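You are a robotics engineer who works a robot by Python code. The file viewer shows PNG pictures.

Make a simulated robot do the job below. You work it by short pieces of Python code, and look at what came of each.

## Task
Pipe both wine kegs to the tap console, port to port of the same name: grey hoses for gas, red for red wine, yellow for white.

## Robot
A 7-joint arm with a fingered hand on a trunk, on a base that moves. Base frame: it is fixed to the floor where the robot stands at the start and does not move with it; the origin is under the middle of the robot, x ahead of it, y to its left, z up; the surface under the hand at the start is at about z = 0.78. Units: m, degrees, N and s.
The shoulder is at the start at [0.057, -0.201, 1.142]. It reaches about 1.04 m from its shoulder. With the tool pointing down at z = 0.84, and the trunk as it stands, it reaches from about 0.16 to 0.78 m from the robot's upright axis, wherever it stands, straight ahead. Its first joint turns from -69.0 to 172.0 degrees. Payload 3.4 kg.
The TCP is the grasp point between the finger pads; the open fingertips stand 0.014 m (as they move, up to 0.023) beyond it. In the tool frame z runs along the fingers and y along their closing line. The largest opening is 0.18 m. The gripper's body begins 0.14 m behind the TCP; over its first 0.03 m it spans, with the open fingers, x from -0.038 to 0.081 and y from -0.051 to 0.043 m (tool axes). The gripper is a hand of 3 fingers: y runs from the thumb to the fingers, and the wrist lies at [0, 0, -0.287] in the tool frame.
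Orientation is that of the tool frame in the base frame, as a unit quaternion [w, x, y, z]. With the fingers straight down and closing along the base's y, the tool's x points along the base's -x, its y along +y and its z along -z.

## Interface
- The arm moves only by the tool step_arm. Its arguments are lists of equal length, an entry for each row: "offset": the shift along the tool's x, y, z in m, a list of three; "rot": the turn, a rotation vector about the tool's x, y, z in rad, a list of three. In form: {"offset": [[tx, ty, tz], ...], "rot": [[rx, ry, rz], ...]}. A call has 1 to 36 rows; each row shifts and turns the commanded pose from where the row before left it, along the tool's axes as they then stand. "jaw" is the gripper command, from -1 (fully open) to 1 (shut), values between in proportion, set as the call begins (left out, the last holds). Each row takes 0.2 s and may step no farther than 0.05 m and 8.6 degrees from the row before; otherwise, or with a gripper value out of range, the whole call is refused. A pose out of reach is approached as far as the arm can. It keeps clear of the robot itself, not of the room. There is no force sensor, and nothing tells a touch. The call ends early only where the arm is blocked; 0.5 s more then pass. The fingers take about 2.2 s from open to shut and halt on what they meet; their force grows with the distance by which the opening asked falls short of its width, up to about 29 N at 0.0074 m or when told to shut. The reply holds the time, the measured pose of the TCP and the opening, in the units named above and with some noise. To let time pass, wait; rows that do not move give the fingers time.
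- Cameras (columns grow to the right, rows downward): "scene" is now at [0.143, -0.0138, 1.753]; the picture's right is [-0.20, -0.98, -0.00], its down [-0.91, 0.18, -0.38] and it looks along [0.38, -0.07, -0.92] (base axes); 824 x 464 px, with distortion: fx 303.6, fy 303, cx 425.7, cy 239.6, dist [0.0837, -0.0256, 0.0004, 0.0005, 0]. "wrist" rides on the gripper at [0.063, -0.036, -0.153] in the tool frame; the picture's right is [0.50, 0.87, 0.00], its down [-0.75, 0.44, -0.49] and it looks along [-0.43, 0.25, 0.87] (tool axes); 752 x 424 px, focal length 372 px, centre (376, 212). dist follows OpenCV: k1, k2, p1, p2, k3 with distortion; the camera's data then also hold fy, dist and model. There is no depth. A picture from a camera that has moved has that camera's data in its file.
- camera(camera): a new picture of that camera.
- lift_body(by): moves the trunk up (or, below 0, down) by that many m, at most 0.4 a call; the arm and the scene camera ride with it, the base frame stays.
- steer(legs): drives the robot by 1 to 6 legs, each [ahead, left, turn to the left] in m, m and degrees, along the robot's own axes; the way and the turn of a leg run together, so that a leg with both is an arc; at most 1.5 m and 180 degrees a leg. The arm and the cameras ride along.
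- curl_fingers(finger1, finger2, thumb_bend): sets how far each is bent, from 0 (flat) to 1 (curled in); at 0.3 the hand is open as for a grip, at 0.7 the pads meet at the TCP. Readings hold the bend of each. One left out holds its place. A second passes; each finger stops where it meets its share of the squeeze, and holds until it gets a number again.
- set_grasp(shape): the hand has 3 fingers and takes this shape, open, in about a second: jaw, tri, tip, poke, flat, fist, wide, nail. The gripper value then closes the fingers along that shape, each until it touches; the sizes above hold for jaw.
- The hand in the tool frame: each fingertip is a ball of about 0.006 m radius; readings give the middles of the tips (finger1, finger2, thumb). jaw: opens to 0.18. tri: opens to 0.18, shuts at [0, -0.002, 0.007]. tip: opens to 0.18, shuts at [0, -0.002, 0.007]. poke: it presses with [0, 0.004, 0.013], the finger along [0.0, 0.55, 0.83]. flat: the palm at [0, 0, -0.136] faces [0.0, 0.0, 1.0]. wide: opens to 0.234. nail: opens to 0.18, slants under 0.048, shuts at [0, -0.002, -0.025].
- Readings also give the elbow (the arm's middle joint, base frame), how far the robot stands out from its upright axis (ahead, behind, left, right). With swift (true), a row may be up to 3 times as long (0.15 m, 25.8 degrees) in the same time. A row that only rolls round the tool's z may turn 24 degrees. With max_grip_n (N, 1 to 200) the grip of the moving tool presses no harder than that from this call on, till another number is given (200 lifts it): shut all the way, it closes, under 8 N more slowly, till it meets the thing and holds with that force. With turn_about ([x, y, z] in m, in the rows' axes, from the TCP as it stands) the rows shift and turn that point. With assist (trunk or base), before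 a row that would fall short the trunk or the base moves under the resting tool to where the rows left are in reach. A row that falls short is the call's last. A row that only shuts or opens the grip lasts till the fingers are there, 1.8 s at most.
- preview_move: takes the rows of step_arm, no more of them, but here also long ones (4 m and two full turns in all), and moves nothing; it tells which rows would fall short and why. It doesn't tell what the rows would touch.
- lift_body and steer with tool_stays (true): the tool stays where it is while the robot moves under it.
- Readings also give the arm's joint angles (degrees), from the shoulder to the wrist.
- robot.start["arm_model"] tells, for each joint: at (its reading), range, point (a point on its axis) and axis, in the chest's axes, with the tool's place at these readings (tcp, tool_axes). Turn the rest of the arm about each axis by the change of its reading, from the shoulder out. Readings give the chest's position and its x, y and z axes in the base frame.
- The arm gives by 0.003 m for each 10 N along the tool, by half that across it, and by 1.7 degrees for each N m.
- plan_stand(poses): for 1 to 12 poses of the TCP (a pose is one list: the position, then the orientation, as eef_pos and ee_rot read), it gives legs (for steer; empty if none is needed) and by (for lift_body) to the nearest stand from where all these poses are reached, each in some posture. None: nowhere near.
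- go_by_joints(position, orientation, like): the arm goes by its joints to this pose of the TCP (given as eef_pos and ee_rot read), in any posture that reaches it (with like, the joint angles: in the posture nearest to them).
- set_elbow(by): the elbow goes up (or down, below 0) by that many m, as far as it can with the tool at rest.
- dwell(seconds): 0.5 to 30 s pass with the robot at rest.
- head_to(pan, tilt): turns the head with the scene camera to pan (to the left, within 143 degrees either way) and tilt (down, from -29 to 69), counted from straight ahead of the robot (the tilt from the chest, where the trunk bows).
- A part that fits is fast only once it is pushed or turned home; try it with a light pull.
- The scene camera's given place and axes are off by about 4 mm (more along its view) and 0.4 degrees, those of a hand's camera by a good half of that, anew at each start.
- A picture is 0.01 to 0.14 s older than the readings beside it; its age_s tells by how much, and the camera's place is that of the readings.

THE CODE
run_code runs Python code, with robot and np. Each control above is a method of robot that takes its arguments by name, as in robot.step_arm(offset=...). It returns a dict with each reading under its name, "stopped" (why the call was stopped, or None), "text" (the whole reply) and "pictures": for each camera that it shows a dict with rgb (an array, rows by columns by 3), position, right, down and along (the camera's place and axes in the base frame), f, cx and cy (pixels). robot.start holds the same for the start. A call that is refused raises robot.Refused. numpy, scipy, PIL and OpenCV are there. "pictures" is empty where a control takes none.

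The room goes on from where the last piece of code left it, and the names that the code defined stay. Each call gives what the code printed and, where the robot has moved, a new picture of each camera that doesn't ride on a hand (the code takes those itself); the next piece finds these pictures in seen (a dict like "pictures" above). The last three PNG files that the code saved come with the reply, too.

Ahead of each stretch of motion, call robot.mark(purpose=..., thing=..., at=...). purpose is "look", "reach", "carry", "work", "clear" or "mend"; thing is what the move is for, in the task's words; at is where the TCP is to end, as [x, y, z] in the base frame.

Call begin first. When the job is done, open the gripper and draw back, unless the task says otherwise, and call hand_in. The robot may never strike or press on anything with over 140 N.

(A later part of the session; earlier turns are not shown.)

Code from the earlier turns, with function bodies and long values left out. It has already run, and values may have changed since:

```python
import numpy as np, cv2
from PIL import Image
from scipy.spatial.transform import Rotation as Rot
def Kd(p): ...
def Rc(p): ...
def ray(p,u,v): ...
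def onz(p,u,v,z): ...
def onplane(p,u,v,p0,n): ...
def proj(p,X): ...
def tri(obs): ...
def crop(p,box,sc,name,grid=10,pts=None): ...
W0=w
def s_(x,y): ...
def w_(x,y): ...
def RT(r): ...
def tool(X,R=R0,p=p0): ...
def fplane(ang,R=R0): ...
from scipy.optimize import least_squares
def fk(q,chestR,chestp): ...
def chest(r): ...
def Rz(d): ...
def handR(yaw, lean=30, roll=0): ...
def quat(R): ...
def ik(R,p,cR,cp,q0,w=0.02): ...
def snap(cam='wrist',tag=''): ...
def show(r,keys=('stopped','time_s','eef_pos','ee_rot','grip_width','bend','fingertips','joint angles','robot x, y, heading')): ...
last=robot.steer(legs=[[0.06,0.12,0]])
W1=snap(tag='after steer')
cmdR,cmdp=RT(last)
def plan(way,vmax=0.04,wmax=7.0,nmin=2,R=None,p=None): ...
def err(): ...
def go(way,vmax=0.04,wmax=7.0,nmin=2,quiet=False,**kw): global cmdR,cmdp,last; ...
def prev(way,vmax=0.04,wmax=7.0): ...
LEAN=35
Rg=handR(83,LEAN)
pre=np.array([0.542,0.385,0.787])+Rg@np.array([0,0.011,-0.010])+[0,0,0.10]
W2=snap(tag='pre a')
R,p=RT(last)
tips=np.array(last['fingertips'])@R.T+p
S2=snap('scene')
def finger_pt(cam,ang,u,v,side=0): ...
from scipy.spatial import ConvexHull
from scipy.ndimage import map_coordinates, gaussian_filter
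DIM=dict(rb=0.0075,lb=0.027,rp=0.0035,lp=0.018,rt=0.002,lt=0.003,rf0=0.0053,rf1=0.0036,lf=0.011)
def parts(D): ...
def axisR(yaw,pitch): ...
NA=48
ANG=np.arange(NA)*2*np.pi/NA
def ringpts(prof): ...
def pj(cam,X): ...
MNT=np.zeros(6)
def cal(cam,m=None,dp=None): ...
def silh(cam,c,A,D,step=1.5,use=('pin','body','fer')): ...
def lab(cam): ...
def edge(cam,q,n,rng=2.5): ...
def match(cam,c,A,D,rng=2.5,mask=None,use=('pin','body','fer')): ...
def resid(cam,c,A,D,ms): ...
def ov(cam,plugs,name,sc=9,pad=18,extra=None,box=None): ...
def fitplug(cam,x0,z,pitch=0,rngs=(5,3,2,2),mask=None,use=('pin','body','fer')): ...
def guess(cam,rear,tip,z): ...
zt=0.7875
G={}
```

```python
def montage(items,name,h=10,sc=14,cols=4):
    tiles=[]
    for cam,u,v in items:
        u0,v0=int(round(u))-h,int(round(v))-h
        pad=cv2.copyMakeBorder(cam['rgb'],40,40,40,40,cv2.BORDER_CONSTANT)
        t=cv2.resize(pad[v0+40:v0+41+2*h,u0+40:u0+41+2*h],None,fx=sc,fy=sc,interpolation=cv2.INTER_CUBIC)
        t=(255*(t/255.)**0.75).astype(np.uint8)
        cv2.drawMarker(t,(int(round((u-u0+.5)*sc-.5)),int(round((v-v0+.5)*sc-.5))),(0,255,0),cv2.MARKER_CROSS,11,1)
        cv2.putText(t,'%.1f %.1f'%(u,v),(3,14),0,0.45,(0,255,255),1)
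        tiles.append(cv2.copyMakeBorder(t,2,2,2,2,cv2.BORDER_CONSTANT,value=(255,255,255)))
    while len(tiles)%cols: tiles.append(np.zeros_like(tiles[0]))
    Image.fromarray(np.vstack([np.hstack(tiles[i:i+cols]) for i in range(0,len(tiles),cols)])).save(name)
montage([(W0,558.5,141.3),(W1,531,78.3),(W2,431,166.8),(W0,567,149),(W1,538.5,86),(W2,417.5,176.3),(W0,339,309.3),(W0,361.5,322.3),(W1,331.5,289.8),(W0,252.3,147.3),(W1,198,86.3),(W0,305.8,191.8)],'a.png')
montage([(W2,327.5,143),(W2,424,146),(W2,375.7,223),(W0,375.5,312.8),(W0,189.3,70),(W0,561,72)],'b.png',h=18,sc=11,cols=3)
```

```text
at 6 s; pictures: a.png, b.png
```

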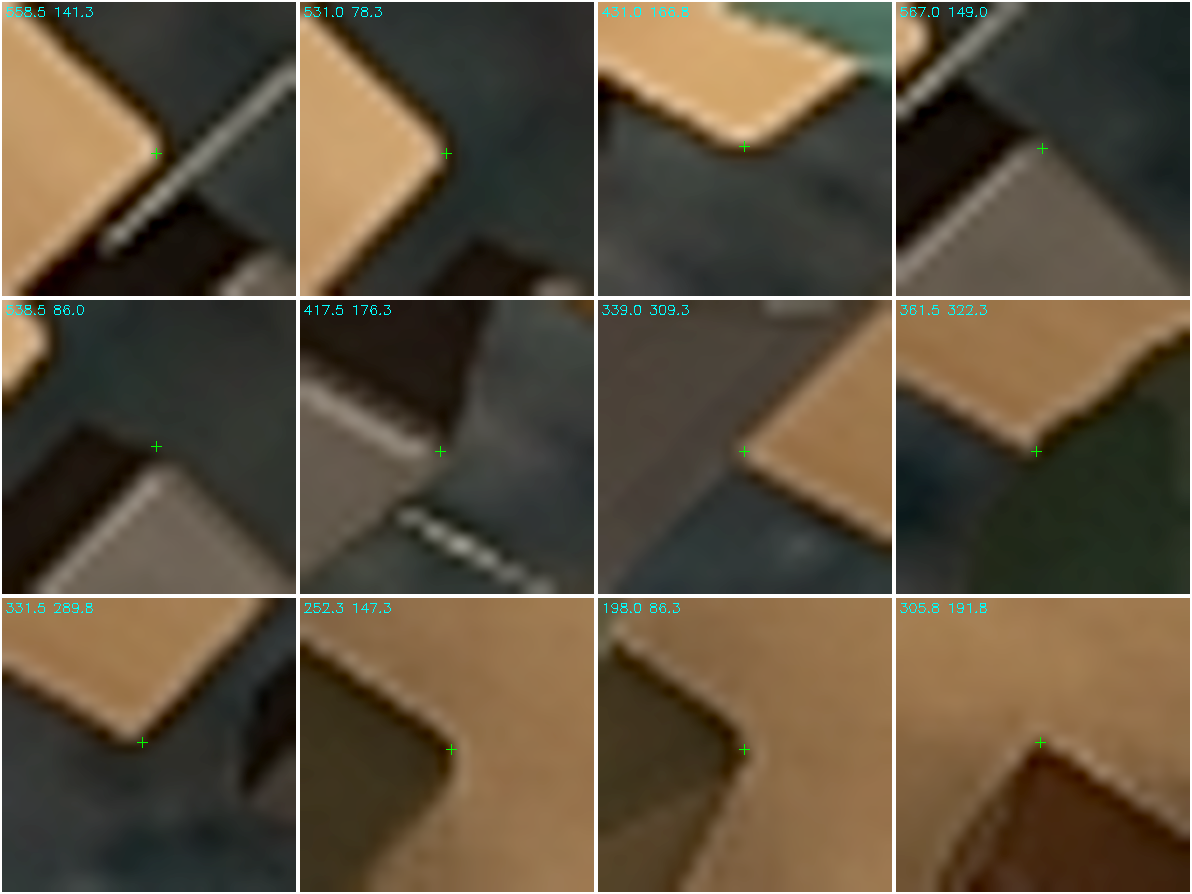

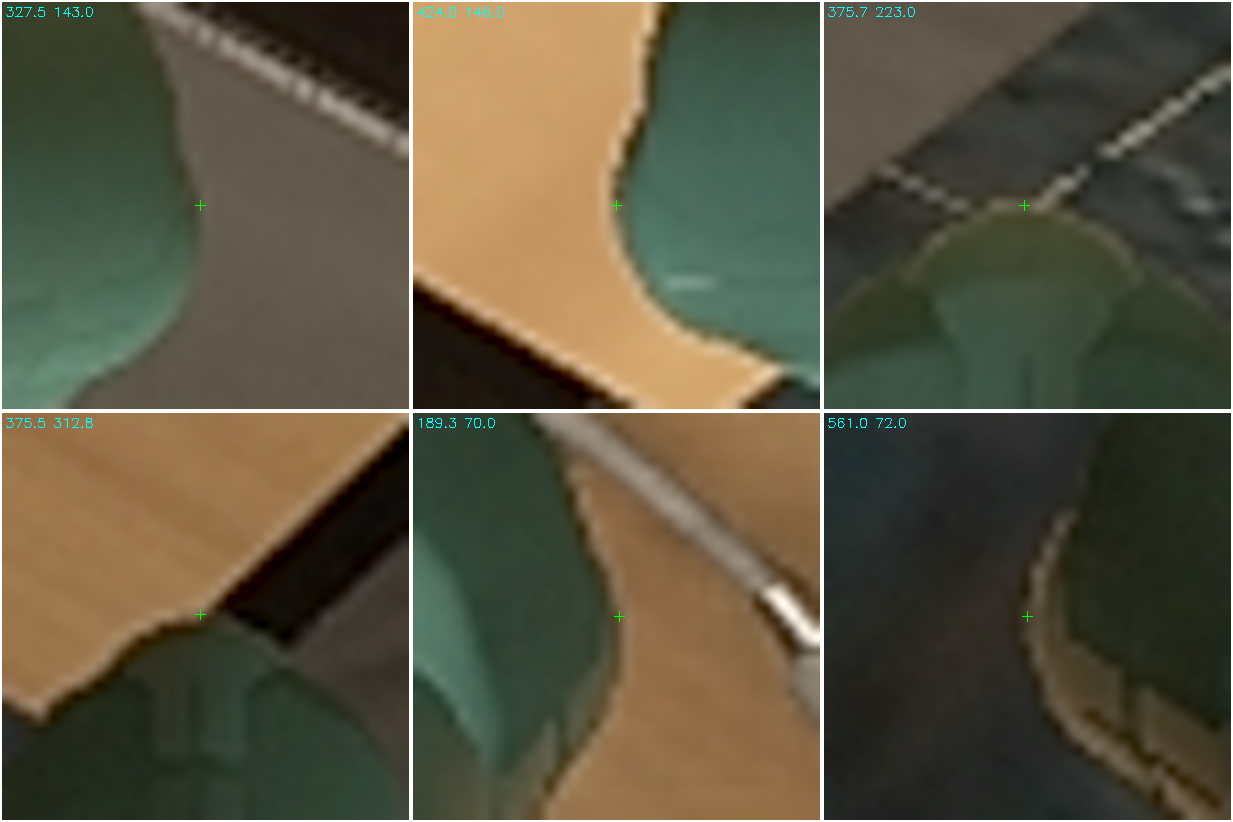

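```python
def rayc(cam,u,v):
    d=cam['M']@np.array([(u-cam['cx'])/cam['f'],(v-cam['cy'])/cam['f'],1]); return cam['position'],d/np.linalg.norm(d)
def ballres(cam,ang,r,z,rad,u,v):
    a=np.radians(ang); C=cam['R']@np.array([r*np.cos(a),r*np.sin(a),z])+cam['p']
    o,d=rayc(cam,u,v); t=(C-o)@d; return (np.linalg.norm(C-o-t*d)-rad)/t*372
BALL=[(W2,-90,1,327.5,143.5),(W2,-90,1,324.6,152),(W2,30,1,424,145),(W2,30,1,428,154.5),(W2,150,1,375.7,223),(W2,150,1,367.5,227),(W2,150,1,384,227),
      (W0,150,0,375.5,313.3),(W0,150,0,369,316),(W0,150,0,382,316),(W0,-90,0,189.4,71),(W0,30,0,561.4,72)]
CORN=[[(0,558.9,141.3),(1,531,78.3),(2,431,167.1)],[(0,567,148.6),(1,538.9,86.6),(2,417.8,176.5)],[(0,252.6,147.3),(1,198.2,86.3)]]
cams=[W0,W1,W2]; keys=['rb','lb','rp','lp','rt','rf0','rf1','lf']
D0=np.array([DIM[k] for k in keys])
x=np.r_[np.zeros(6),np.zeros(18),D0,0.545,0.401,85,0.505,0.405,85,0.78,0.096,0.032,0.007,0.006,np.concatenate([tri([(cams[i],u,v) for i,u,v in c])[0] for c in CORN])]
def unpack(x):
    D=dict(DIM); D.update(zip(keys,x[24:32]))
    cs=[cal(c,x[:6],x[6+6*i:12+6*i]) for i,c in enumerate(cams)]
    pl=[(np.r_[x[32+3*i:34+3*i],x[38]+D['rb']],axisR(x[34+3*i],0)) for i in range(2)]
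    return D,cs,pl
MS={}
for i in range(3):
    for j,k in enumerate('ab'):
        g=G[k+str(i)][0]; MS[i,j]=match(cal(cams[i]),np.r_[g[:2],zt],axisR(g[2],0),DIM,2.5)
for it in range(4):
    def f(x):
        D,cs,pl=unpack(x); r=[]
        for (i,j),ms in MS.items(): r.append(resid(cs[i],*pl[j],D,ms)/(1.2 if i==2 else 1.5))
        for n,c in enumerate(CORN):
            for i,u,v in c: r.append((pj(cs[i],x[43+3*n:46+3*n])[0]-[u,v])/0.5)
        r.append([ballres(cal(c,x[:6]),a,x[39+k],x[41],x[42],u,v)/0.6 for c,a,k,u,v in BALL])
        r.append([(x[45]-x[38])/0.001,(x[51]-x[38])/0.001])
        r=np.concatenate(r); r=np.sign(r)*np.sqrt(np.log1p(r**2))
        return np.r_[r,x[:3]/0.002,x[3:6]/0.004,x[6:24]/np.tile([.0005]*3+[.002]*3,3),(x[24:32]-D0)/0.002,(x[39:43]-[0.096,0.032,0.007,0.006])/[.0004,.0004,.0003,.0003]]
    s=least_squares(f,x,x_scale='jac'); x=s.x
    D,cs,pl=unpack(x)
    for (i,j) in MS: MS[i,j]=match(cs[i],*pl[j],D,1.5)
sd=np.sqrt(np.diag(np.linalg.inv(s.jac.T@s.jac)))
print('mount',x[:3]*1000,np.degrees(x[3:6]),sd[:3]*1000,np.degrees(sd[3:6])); print(x[6:24].reshape(3,6)*1000); print(D); print(x[32:],sd[32:39])
DIM.update(D); MNT=x[:6].copy()
ov(cs[2],pl,'a.png'); ov(cs[1],pl,'b.png',sc=12)
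```

```text
mount [1.6296 0.8359 0.8937] [ 0.0266 -0.0078  0.0894] [0.4714 0.5112 0.9962] [0.1258 0.1463 0.1783]
[[ 0.0528 -0.032   0.0038 -0.4008 -0.5074 -0.0888]
 [-0.1257 -0.0348 -0.0154 -0.1201  1.0005 -0.4286]
 [ 0.0731  0.0668  0.0116  0.0863  0.0333  0.5817]]
{'rb': np.float64(0.00784991114395568), 'lb': np.float64(0.027051531570599717), 'rp': np.float64(0.0038109448649890423), 'lp': np.float64(0.01800289996578688), 'rt': np.float64(0.001501007260571929), 'lt': 0.003, 'rf0': np.float64(0.004753122018220663), 'rf1': np.float64(0.003512582792145715), 'lf': np.float64(0.010488833508537267)}
[ 0.543   0.3972 84.7907  0.5041  0.4011 84.5366  0.7844  0.0961  0.032   0.007   0.006   0.472   0.4984  0.7802  0.4755  0.521   0.779   0.7639  0.0113
  0.7844] [0.0006 0.0019 0.361  0.0008 0.0019 0.3947 0.0025]
at 6 s; pictures: a.png, b.png
```

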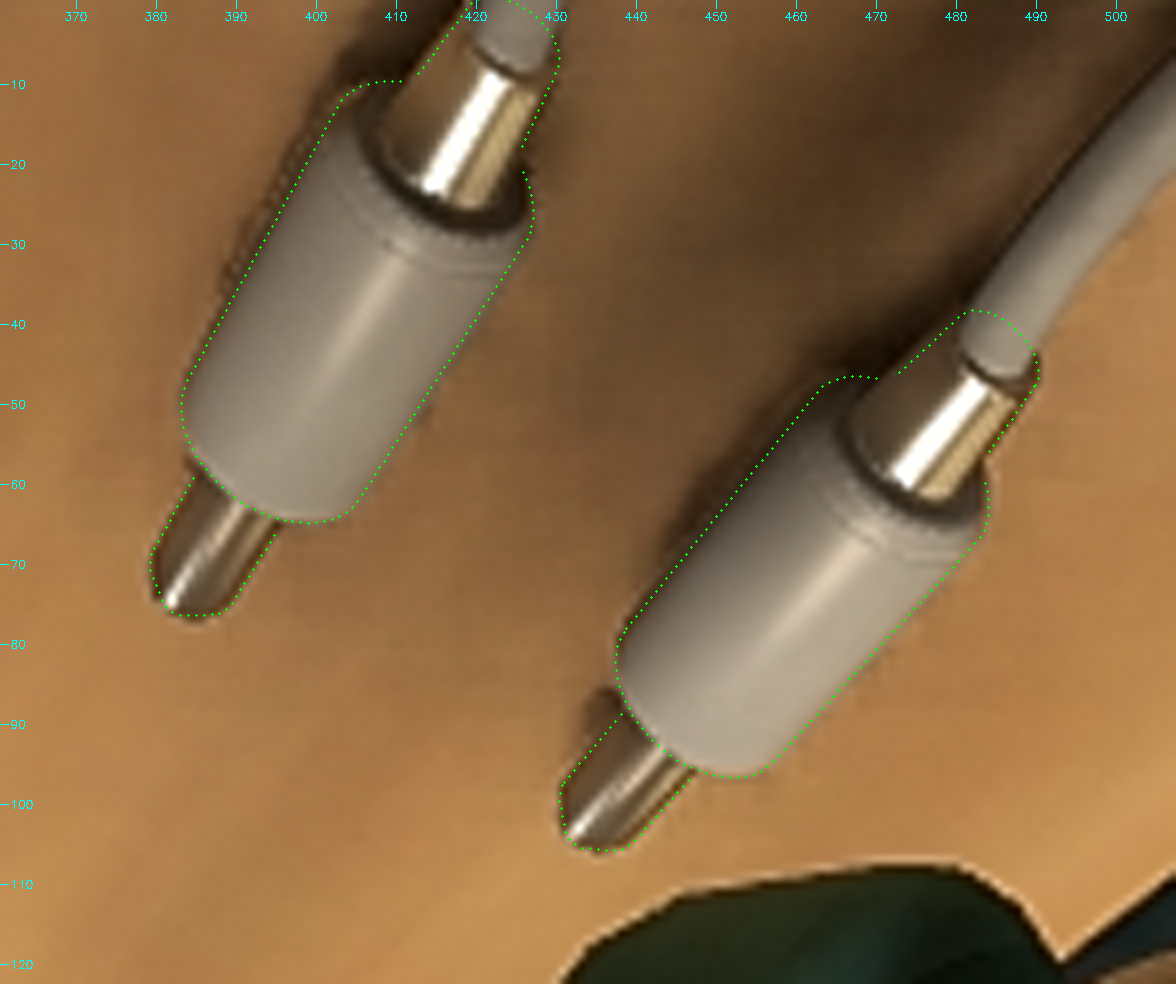

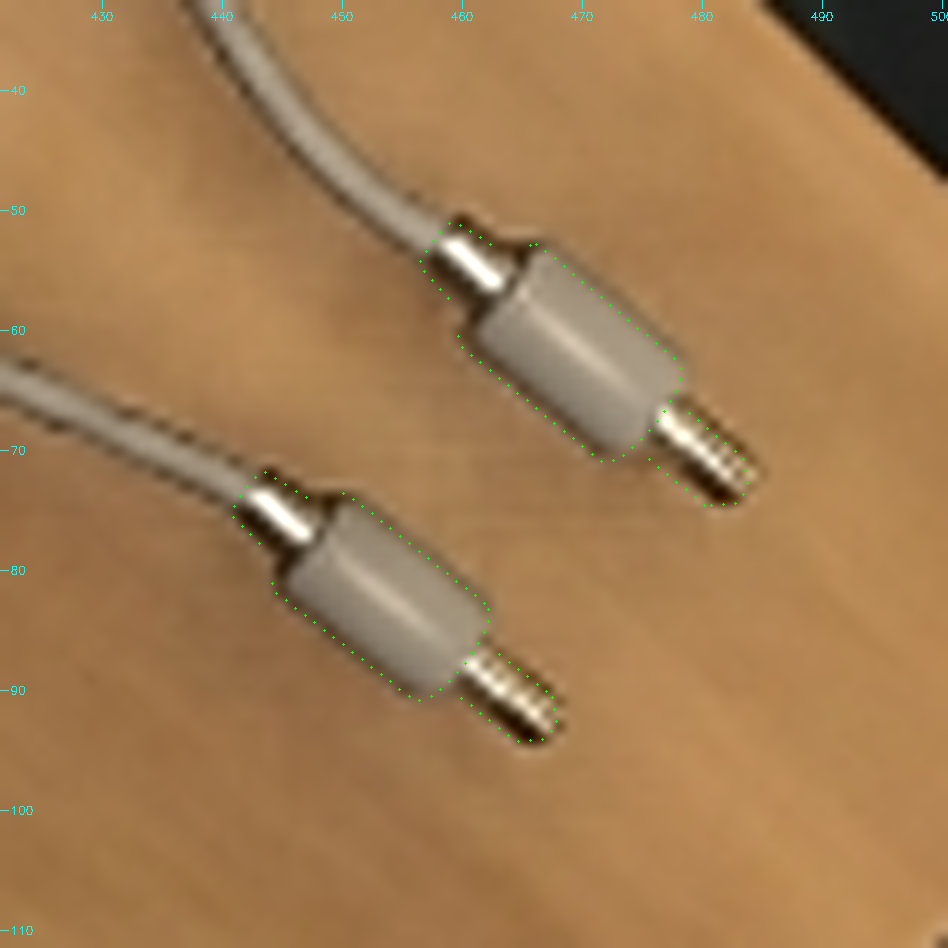

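```python
ROLL=6
def grasp_pose(c,yaw,ztab,clear=0.0015,back=0.0165,gap=0.0008,lean=None,roll=None):
    lean=LEAN if lean is None else lean; roll=ROLL if roll is None else roll
    R=handR(yaw,lean,roll)
    zM=ztab+gap+0.006+0.0076*np.sin(np.radians(lean))
    M=np.r_[c[:2],0]+Rz(yaw)@np.array([-back,DIM['rb']+0.006+clear,zM])
    return R,M-R@np.array([0,0.0044,0.007])
Rg,pg=grasp_pose([0.543,0.3975],84.8,0.783)
print(pg)
robot.mark(purpose='reach',thing='grey hose, first plug',at=pg.tolist())
last=robot.curl_fingers(finger1=0.69,finger2=0.69)
show(last)
go([(Rg,pg+[0,0,0.028])],vmax=0.025)
show(last)
W3=snap(tag='low a'); 
def tipsW(r=None):
    r=last if r is None else r
    R,p=RT(r); return np.array(r['fingertips'])@R.T+p
c3=cal(W3)
ov(c3,pl,'a.png',extra=pj(c3,tipsW()),pad=40)
crop(W3,(0,0,752,424),2,'b.png',grid=50)
```

```text
[0.5308 0.378  0.7994]
{'stopped': None, 'time_s': 7.3, 'eef_pos': [0.5298, 0.3806, 0.894], 'ee_rot': [0.224, -0.63, 0.716, 0.201], 'grip_width': 0.0228, 'bend': [0.69, 0.69, 0.58], 'fingertips': [[0.0082, 0.0037, 0.0063], [-0.0084, 0.005, 0.0066], [-0.0004, -0.0315, 0.0069]], 'joint angles': [102.6, 14.4, -99.7, 118.4, 75.1, -48.0, -62.3], 'robot x, y, heading': [0.0576, 0.1174, -0.1]}
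rows 4 t 8.6 pos [0.5283, 0.3766, 0.8295] err mm,deg [-2.51 -1.41  2.1 ] [-0.29 -0.04 -0.15] q [96.1, 14.4, -102.2, 113.5, 78.4, -44.2, -70.2] w 0.0228
{'stopped': None, 'time_s': 8.6, 'eef_pos': [0.5283, 0.3766, 0.8295], 'ee_rot': [0.187, -0.63, 0.715, 0.237], 'grip_width': 0.0228, 'bend': [0.69, 0.69, 0.58], 'fingertips': [[0.0082, 0.0037, 0.0063], [-0.0082, 0.004, 0.0074], [-0.0004, -0.0315, 0.0069]], 'joint angles': [96.1, 14.4, -102.2, 113.5, 78.4, -44.2, -70.2], 'robot x, y, heading': [0.0576, 0.1174, -0.1]}
at 9 s; pictures: scene, a.png, b.png
```

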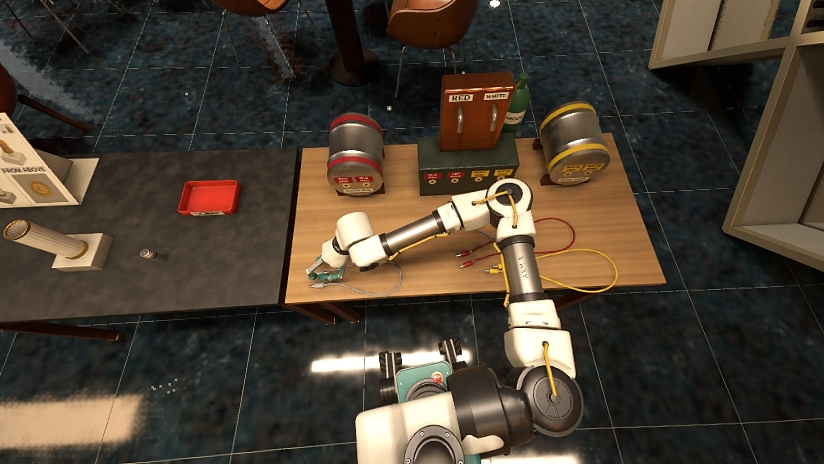

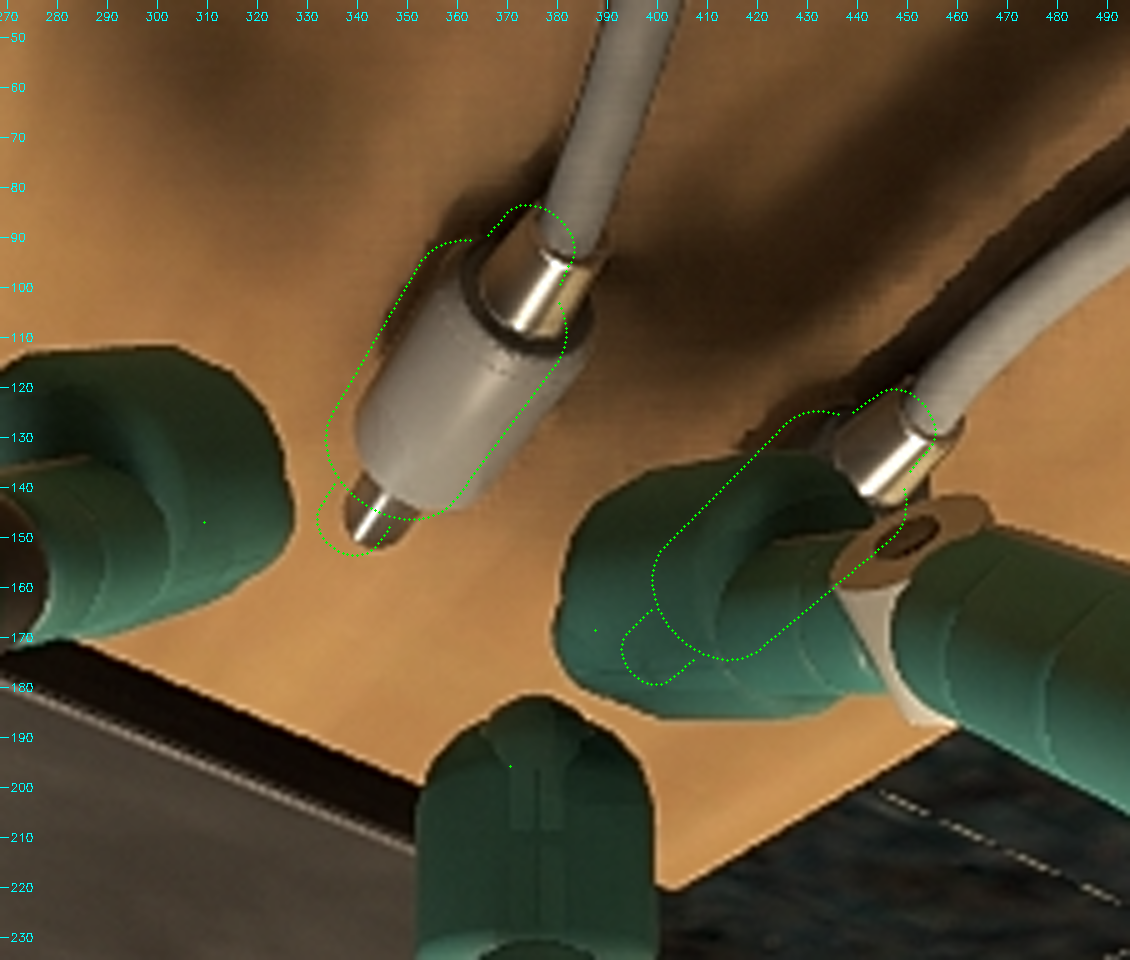

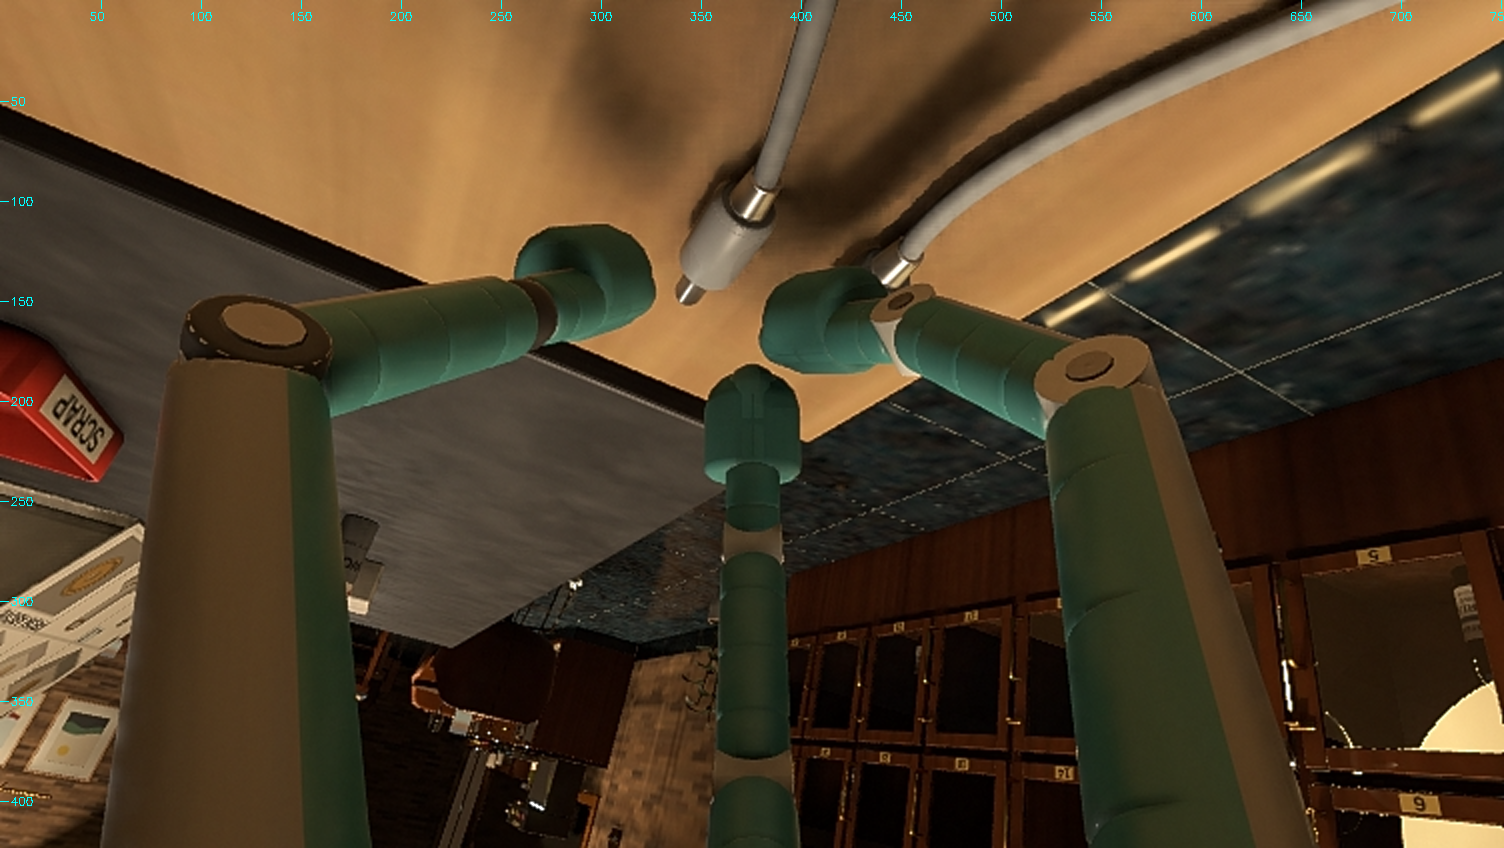

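```python
def intool(c): 
    return (c['position']-c['p'])@c['R']*1000, np.degrees(Rot.from_matrix(c['R'].T@Rc(c)).as_rotvec())
for c in (W0,W1,W2,W3): print(c['tag'],*intool(c),c['position'],c['age_s'])
for i in range(3):
    r=robot.camera(camera='wrist'); c=r['pictures']['wrist']; print(c['position'],c['right'],c['age_s'],np.abs(c['rgb'].astype(int)-W3['rgb']).mean())
r=robot.preview_move(offset=[[0,0,0]],rot=[[0,0,0]]); print(r['text'])
print(cmdp,(np.array(last['fingertips'])@cmdR.T+cmdp))
print(fk(np.radians(last['joint angles']),*chest(last))[1],last['chest position'],last['chest axes'])
```

```text
start [  62.3061  -34.7939 -153.0456] [-26.6921 -15.5289  58.5733] [0.4462 0.0897 1.4448] 0.029
after steer [  62.4326  -36.4246 -152.5754] [-26.728  -15.3964  58.6066] [0.5061 0.2099 1.4452] 0.033
pre a [  62.182   -37.9099 -152.8953] [-26.7445 -15.4057  58.4782] [0.5503 0.2379 0.9829] 0.021
low a [  63.3015  -35.9143 -151.1386] [-26.7615 -15.5183  58.6389] [0.56   0.2349 0.9135] 0.027
[0.56   0.2349 0.9135] [-0.9257 -0.3248 -0.194 ] 0.027 6.145109895624247
[0.56   0.2349 0.9135] [-0.9257 -0.3248 -0.194 ] 0.027 5.5109268366118025
[0.56   0.2349 0.9135] [-0.9257 -0.3248 -0.194 ] 0.027 8.781208182791381
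every row is in reach
fingertips at the last pose, as now bent (base frame): [[0.524, 0.376, 0.817], [0.526, 0.389, 0.826], [0.561, 0.379, 0.818]]
[0.5308 0.378  0.8274] [[0.5258 0.3753 0.818 ]
 [0.5277 0.3893 0.8265]
 [0.5618 0.3795 0.8187]]
[0.5257 0.3779 0.8315] [0.1001, 0.1171, 1.1456] [[0.992, -0.0011, -0.1262], [0.0014, 1.0, 0.002], [0.1262, -0.0022, 0.992]]
at 9 s; pictures: scene
```

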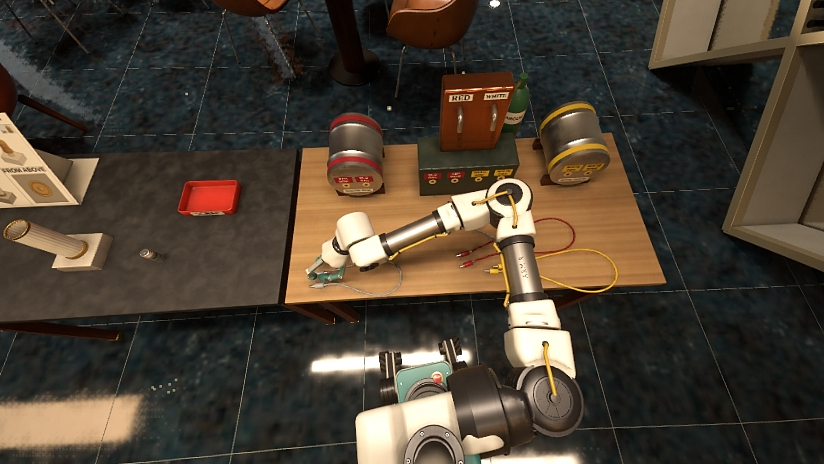

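```python
RM0=Rot.from_rotvec(np.radians([-26.73,-15.46,58.58])).as_matrix(); TM0=np.array([0.0627,-0.0362,-0.1526])
def handpose(cam):
    Ra=Rc(cam)@RM0.T
    R=Rot.from_matrix(np.array([Ra,cam['R']])).mean(weights=[0.6,0.4]).as_matrix()
    return R,0.6*cam['p']+0.4*(cam['position']-R@TM0)
def cal(cam,m=None,dp=None):
    m=MNT if m is None else m
    if 'HR' not in cam: cam['HR'],cam['Hp']=handpose(cam)
    R,p=cam['HR'],cam['Hp']
    if dp is None: dp=cam.get('dp')
    if dp is not None: R=Rot.from_rotvec(dp[3:]).as_matrix()@R; p=p+dp[:3]
    M=R@RM0@Rot.from_rotvec(m[3:]).as_matrix()
    return dict(rgb=cam['rgb'],lab=lab(cam),f=cam['f'],cx=375.5,cy=211.5,R=R,p=p,position=p+R@(TM0+m[:3]),M=M,right=M[:,0],down=M[:,1],along=M[:,2])
MNT=np.zeros(6)
c3=cal(W3); z_=0.783+DIM['rb']
g=fitplug(c3,guess(c3,(374,101),(343,149),z_),z_); print(g); G['a3']=g
for i in range(3):
    for j,k in enumerate('ab'):
        G[k+str(i)]=fitplug(cal(cams[i]),[pl[j][0][0],pl[j][0][1],84.7],z_); print(k,i,G[k+str(i)])
ov(c3,[(np.r_[g[0][:2],z_],axisR(g[0][2],0))],'a.png')
montage([(W3,403,220.5),(W3,379.3,168),(W3,375.7,181.5),(W3,351.5,200)],'b.png',h=18,sc=9,cols=4)
```

```text
(array([ 0.5422,  0.3971, 84.1202]), np.float64(0.24872251387813382), 120)
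a 0 (array([ 0.5428,  0.3972, 82.6572]), np.float64(0.3964965010876958), 44)
b 0 (array([ 0.5037,  0.401 , 85.4991]), np.float64(0.18349241479415315), 37)
a 1 (array([ 0.5451,  0.3966, 78.9272]), np.float64(0.36248037339039674), 47)
b 1 (array([ 0.5051,  0.4009, 83.9959]), np.float64(0.2294600841627593), 46)
a 2 (array([ 0.5436,  0.3981, 84.8514]), np.float64(0.2701055825046071), 128)
b 2 (array([ 0.5043,  0.402 , 84.3477]), np.float64(0.3014503608714912), 125)
at 9 s; pictures: a.png, b.png
```

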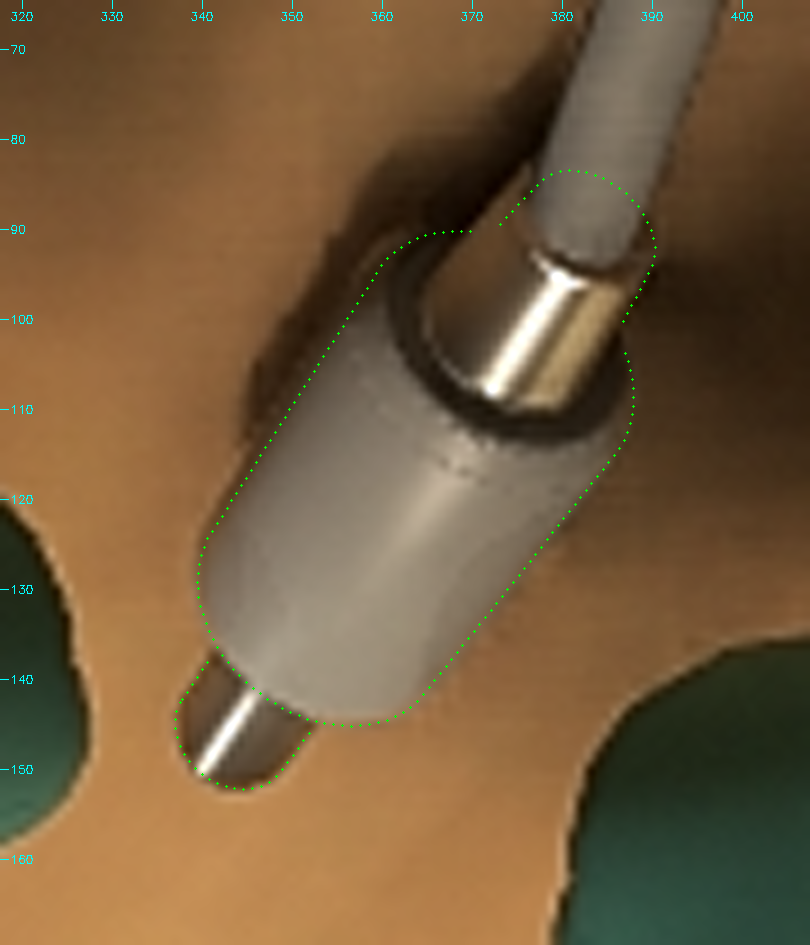

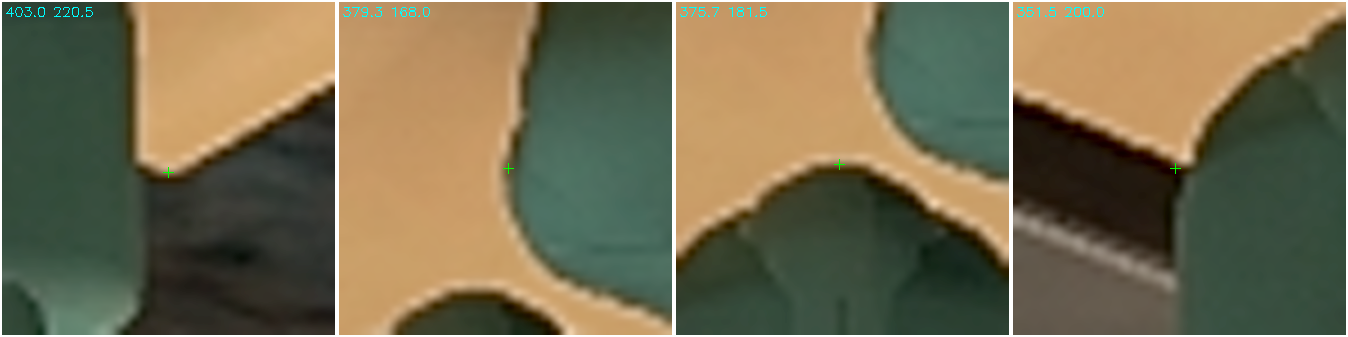

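```python
cams=[W0,W1,W2,W3]; NC=4
BALL3=BALL+[(W3,30,2,379.4,168),(W3,30,2,383,177.5),(W3,150,2,375.7,181.7),(W3,150,2,367.5,185),(W3,150,2,384,185)]
CORN=[[(0,558.9,141.3),(1,531,78.3),(2,431,167.1),(3,403,220.8)],[(0,567,148.6),(1,538.9,86.6),(2,417.8,176.5)],[(0,252.6,147.3),(1,198.2,86.3)]]
D0=np.array([DIM[k] for k in keys]); o=6+6*NC
x=np.r_[np.zeros(o),D0,0.543,0.3972,84.7,0.504,0.401,84.7,0.783,0.096,0.032,0.0088,0.007,0.006,0.472,0.4984,0.7802,0.4755,0.521,0.779,0.7639,0.0113,0.7844]
def unpack(x):
    D=dict(DIM); D.update(zip(keys,x[o:o+8]))
    cs=[cal(c,x[:6],x[6+6*i:12+6*i]) for i,c in enumerate(cams)]
    pl=[(np.r_[x[o+8+3*i:o+10+3*i],x[o+14]+D['rb']],axisR(x[o+10+3*i],0)) for i in range(2)]
    return D,cs,pl
MS={}
for i in range(4):
    for j,k in enumerate('ab'):
        if k+str(i) in G:
            g=G[k+str(i)][0]; MS[i,j]=match(cal(cams[i]),np.r_[g[:2],z_],axisR(g[2] if i>1 else 84.7,0),DIM,2)
for it in range(3):
    def f(x):
        D,cs,pl=unpack(x); r=[]
        for (i,j),ms in MS.items(): r.append(resid(cs[i],*pl[j],D,ms)/(1.0 if i>=2 else 1.5))
        for n,c in enumerate(CORN):
            for i,u,v in c: r.append((pj(cs[i],x[o+20+3*n:o+23+3*n])[0]-[u,v])/0.5)
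        r.append([ballres(cal(c,x[:6]),a,x[o+15+k],x[o+18],x[o+19],u,v)/0.6 for c,a,k,u,v in BALL3])
        r.append([(x[o+22]-x[o+14])/0.001,(x[o+28]-x[o+14])/0.001])
        r=np.concatenate(r); r=np.sign(r)*np.sqrt(np.log1p(r**2))
        return np.r_[r,x[:3]/0.002,x[3:6]/0.004,x[6:o]/np.tile([.0007]*3+[.001]*3,NC),(x[o:o+8]-D0)/0.002,(x[o+15:o+20]-[0.096,0.032,0.0091,0.007,0.006])/[.0004,.0004,.0003,.0003,.0003]]
    s=least_squares(f,x,x_scale='jac'); x=s.x
    D,cs,pl=unpack(x)
    for (i,j) in MS: MS[i,j]=match(cs[i],*pl[j],D,1.5)
sd=np.sqrt(np.diag(np.linalg.inv(s.jac.T@s.jac)))
print('mount',x[:3]*1000,np.degrees(x[3:6]),sd[:3]*1000,np.degrees(sd[3:6])); print(x[6:o].reshape(NC,6)*1000); print({k:round(v*1000,2) for k,v in D.items()}); print(x[o+8:],sd[o+8:o+15])
DIM.update(D); MNT=x[:6].copy()
for i,c in enumerate(cams): c['dp']=x[6+6*i:12+6*i].copy()
print('hand now',cal(W3)['p'],'cmd',cmdp, np.degrees(Rot.from_matrix(cal(W3)['R']@cmdR.T).as_rotvec()))
print('hand W2',cal(W2)['p'],'cmd',pre)
```

```text
mount [ 0.0009 -0.3591 -1.7431] [0.0622 0.0865 0.1114] [0.5026 0.419  0.8385] [0.0963 0.1275 0.127 ]
[[ 0.252  -0.1152  0.0335 -0.203  -0.322  -0.0704]
 [-0.4164  0.064  -0.0595  0.1407  0.458  -0.141 ]
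 [-0.5995  0.0932 -0.0634  0.0696  0.2026 -0.0165]
 [ 0.7642 -0.0419  0.0895  0.016  -0.0946  0.195 ]]
{'rb': np.float64(7.98), 'lb': np.float64(27.08), 'rp': np.float64(3.91), 'lp': np.float64(18.17), 'rt': np.float64(1.69), 'lt': 3.0, 'rf0': np.float64(2.71), 'rf1': np.float64(3.37), 'lf': np.float64(10.98)}
[ 0.5428  0.3982 84.0523  0.5032  0.4021 83.9771  0.7822  0.0959  0.0323  0.009   0.007   0.006   0.4709  0.4995  0.7796  0.4743  0.5224  0.778   0.7649
  0.01    0.7822] [0.0005 0.0015 0.2313 0.0007 0.0015 0.3193 0.0016]
hand now [0.5289 0.3767 0.829 ] cmd [0.5308 0.378  0.8274] [-0.2567 -0.019  -0.1686]
hand W2 [0.5297 0.3804 0.8937] cmd [0.5304 0.3806 0.8952]
at 9 s; pictures: none, as the robot has not moved
```

```python
DIM.update(rb=0.008,lb=0.027,rp=0.0039,lp=0.018,rt=0.0018,rf0=0.0053,rf1=0.0035,lf=0.011)
ZT=0.7815
def moveto(R,p,cur,**kw):
    """relative move so that the hand (now really at cur) comes to R,p"""
    cR_,cp_=cur
    return go([(R@cR_.T@cmdR, cmdp+(np.array(p)-cp_))],**kw)
Rg,pg=grasp_pose([0.5428,0.3985],84.1,ZT); print(pg)
c3=cal(W3)
moveto(Rg,pg+[0,0,0.006],(c3['R'],c3['p']),vmax=0.008)
show(last)
W4=snap(tag='lower a'); c4=cal(W4); print(c4['p'])
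g=fitplug(c4,[0.5428,0.3985,84.1],ZT+0.008); print(g)
ov(c4,[(np.r_[g[0][:2],ZT+0.008],axisR(g[0][2],0))],'a.png',pad=60)
```

```text
[0.5302 0.3792 0.7979]
rows 6 t 10.3 pos [0.5315, 0.3803, 0.8021] err mm,deg [-0.61 -0.15 -0.18] [ 0.01 -0.14  0.26] q [93.9, 13.8, -104.3, 111.9, 75.4, -42.0, -70.2] w 0.0228
{'stopped': None, 'time_s': 10.3, 'eef_pos': [0.5315, 0.3803, 0.8021], 'ee_rot': [0.191, -0.629, 0.715, 0.24], 'grip_width': 0.0228, 'bend': [0.69, 0.69, 0.58], 'fingertips': [[0.0082, 0.0037, 0.0063], [-0.0082, 0.004, 0.0074], [-0.0004, -0.0315, 0.0069]], 'joint angles': [93.9, 13.8, -104.3, 111.9, 75.4, -42.0, -70.2], 'robot x, y, heading': [0.0576, 0.1174, -0.1]}
[0.5313 0.3805 0.8018]
(array([ 0.5436,  0.3973, 83.9362]), np.float64(0.22709100719567546), 114)
at 10 s; pictures: scene, a.png
```

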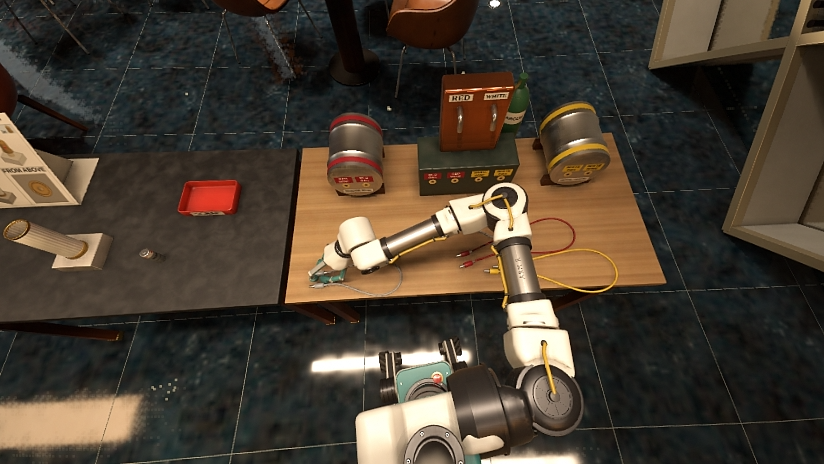

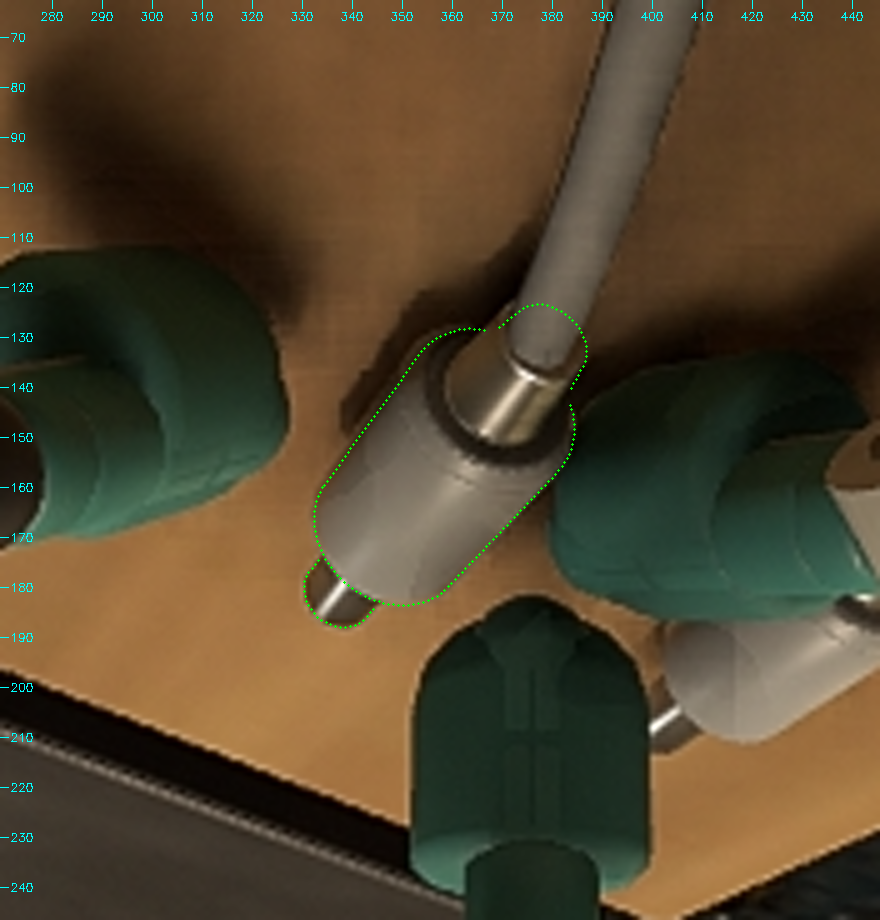

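```python
def fitfree(cam,c0,yaw,pitch,prior=None,rngs=(2.5,1.5,1.5),mask=None,use=('pin','body','fer'),fixpitch=False):
    x=np.r_[c0,yaw,pitch]; x0=x.copy()
    for rng in rngs:
        ms=match(cam,x[:3],axisR(x[3],x[4]),DIM,rng,mask,use)
        def f(y):
            r=resid(cam,y[:3],axisR(y[3],y[4]),DIM,ms)/0.5; r=np.sign(r)*np.sqrt(np.log1p(r**2))
            return np.r_[r,(y[4]-x0[4])/(0.05 if fixpitch else 10),prior(y) if prior else []]
        s=least_squares(f,x,x_scale=[.001,.001,.001,1,1]); x=s.x
    return x,np.sqrt(np.diag(np.linalg.inv(s.jac.T@s.jac))),len(ms)
for c in (W2,W3,W4):
    print(fitfree(cal(c),[0.5428,0.3982,ZT+.008],84,0,fixpitch=True)); print(fitfree(cal(c),[0.5428,0.3982,ZT+.008],84,0))
TIPN=np.array([[0.0078,0.0045,0.007],[-0.0078,0.0045,0.007],[0,-0.0323,0.007]])
print((TIPN@c4['R'].T+c4['p']-np.r_[g[0][:2],ZT+.008])@Rz(g[0][2])*1000)
```

```text
(array([ 0.5428,  0.3968,  0.7918, 84.7389,  0.0019]), array([0.0001, 0.0005, 0.0006, 0.1527, 0.0499]), 125)
(array([ 0.5428,  0.397 ,  0.7916, 84.7129,  0.4528]), array([0.0001, 0.0007, 0.0008, 0.1692, 0.6256]), 126)
(array([ 0.5427,  0.3986,  0.7899, 84.011 ,  0.0023]), array([0.0001, 0.0005, 0.0004, 0.1373, 0.0497]), 116)
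(array([ 0.5427,  0.3989,  0.7897, 83.8907,  0.34  ]), array([0.0001, 0.0006, 0.0005, 0.1812, 0.4505]), 117)
(array([ 0.5435,  0.3979,  0.7891, 83.8015, -0.0005]), array([0.0001, 0.0004, 0.0003, 0.1417, 0.0495]), 116)
(array([ 0.5435,  0.3979,  0.7891, 83.8068, -0.0234]), array([0.0001, 0.0006, 0.0004, 0.1833, 0.356 ]), 116)
[[-20.4105  15.9313   2.5803]
 [ -7.6651  15.1458  11.5412]
 [-13.6364 -21.0646   3.281 ]]
at 10 s; pictures: none, as the robot has not moved
```

```python
Rg,pg=grasp_pose([0.5435,0.3978],83.9,0.7812,clear=0.001)
print(pg,pg-c4['p'])
moveto(Rg,pg,(c4['R'],c4['p']),vmax=0.004)
last=robot.curl_fingers(thumb_bend=0.72)
show(last)
W5=snap(tag='grip a'); c5=cal(W5); print(c5['p'],err())
g=fitfree(c5,[0.5425,0.3979,0.789],84,0); print(g)
ov(c5,[(g[0][:3],axisR(*g[0][3:]))],'a.png',pad=60)
```

```text
[0.5314 0.3785 0.7976] [ 0.     -0.002  -0.0042]
rows 3 t 11.2 pos [0.5308, 0.3783, 0.7997] err mm,deg [-1.32 -0.13  1.6 ] [ 0.03 -0.06  0.03] q [93.6, 13.9, -104.5, 112.1, 74.3, -42.2, -68.7] w 0.0228
{'stopped': None, 'time_s': 12.6, 'eef_pos': [0.5303, 0.3782, 0.8], 'ee_rot': [0.19, -0.623, 0.72, 0.238], 'grip_width': 0.009, 'bend': [0.68, 0.68, 0.67], 'fingertips': [[0.0074, 0.0087, 0.0078], [-0.0093, 0.0065, 0.0076], [-0.0002, -0.014, 0.0078]], 'joint angles': [93.6, 13.9, -104.5, 112.2, 74.4, -42.2, -68.7], 'robot x, y, heading': [0.0577, 0.1174, -0.1]}
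[0.5306 0.3785 0.7998] (array([-1.8206, -0.2345,  1.9009]), array([ 0.0266, -0.0604,  0.0261]))
(array([ 0.5411,  0.4079,  0.7822, 79.0143,  3.5569]), array([0.0003, 0.0019, 0.001 , 0.5312, 1.0791]), 34)
at 13 s; pictures: scene, a.png
```

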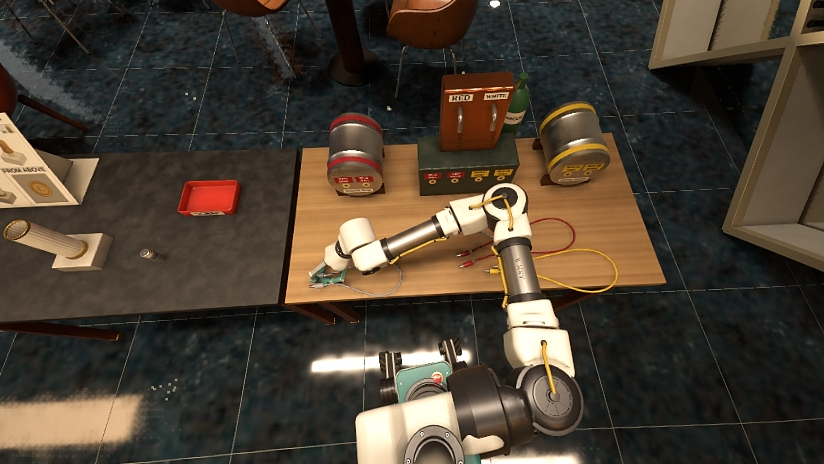

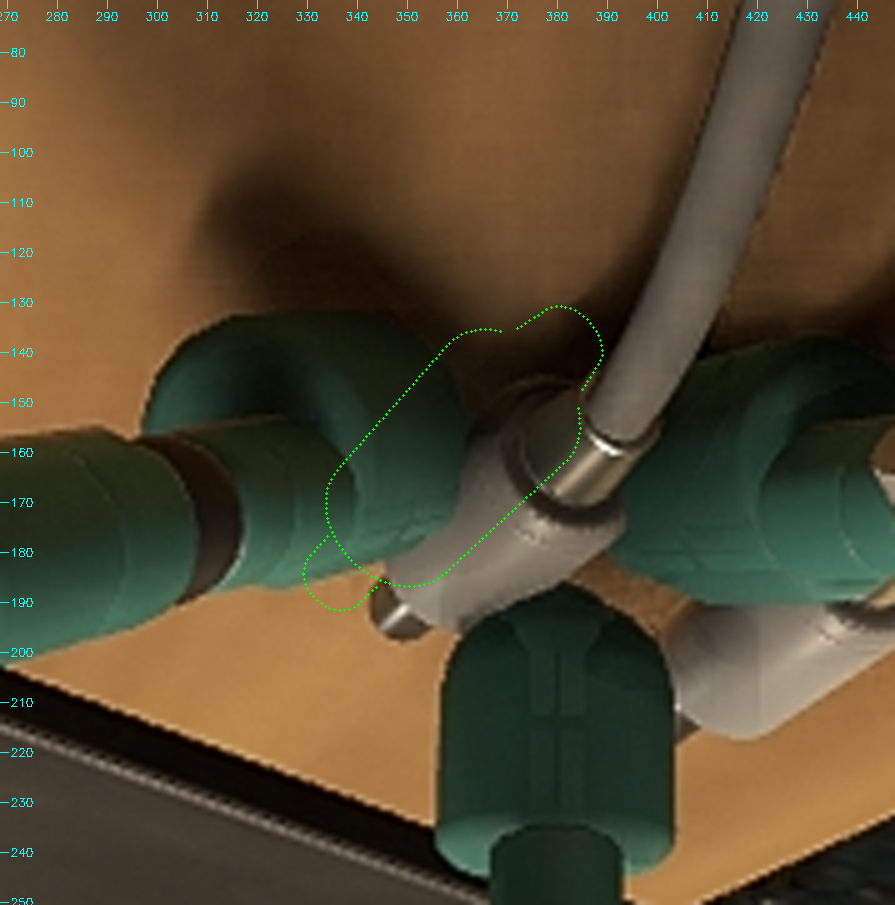

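```python
def polymask(polys):
    ps=[np.array(p,np.float32) for p in polys]
    return lambda q: all(cv2.pointPolygonTest(p,(float(q[0]),float(q[1])),True)<-2 for p in ps)
mk=polymask([[(290,130),(345,132),(358,148),(362,160),(359,172),(350,179),(335,185),(290,200)],[(356,250),(357,205),(365,192),(380,186),(395,192),(405,210),(405,250)],[(390,178),(394,168),(402,155),(412,142),(440,135),(450,190),(400,188)]])
g0=guess(c5,(381,160),(348,194),0.789); print(g0)
g=fitfree(c5,[g0[0],g0[1],0.789],g0[2],0,rngs=(4,3,2,1.5),mask=mk,prior=lambda y:[(y[2]-0.789)/0.002]); print(g)
ov(c5,[(g[0][:3],axisR(*g[0][3:]))],'a.png',pad=25,sc=12)
print((np.array(last['fingertips'])@c5['R'].T+c5['p']-g[0][:3])@axisR(*g[0][3:])*1000)
```

```text
[np.float64(0.5344994749761791), np.float64(0.4003520325174401), np.float64(82.91602462291725)]
(array([ 0.5356,  0.3939,  0.7924, 82.8793, -4.1434]), array([0.0002, 0.001 , 0.0006, 0.2592, 0.4237]), 50)
[[-17.4565  12.8553  -3.5247]
 [ -4.5654   9.8218   6.8861]
 [-11.0548 -10.0886  -1.149 ]]
at 13 s; pictures: a.png
```

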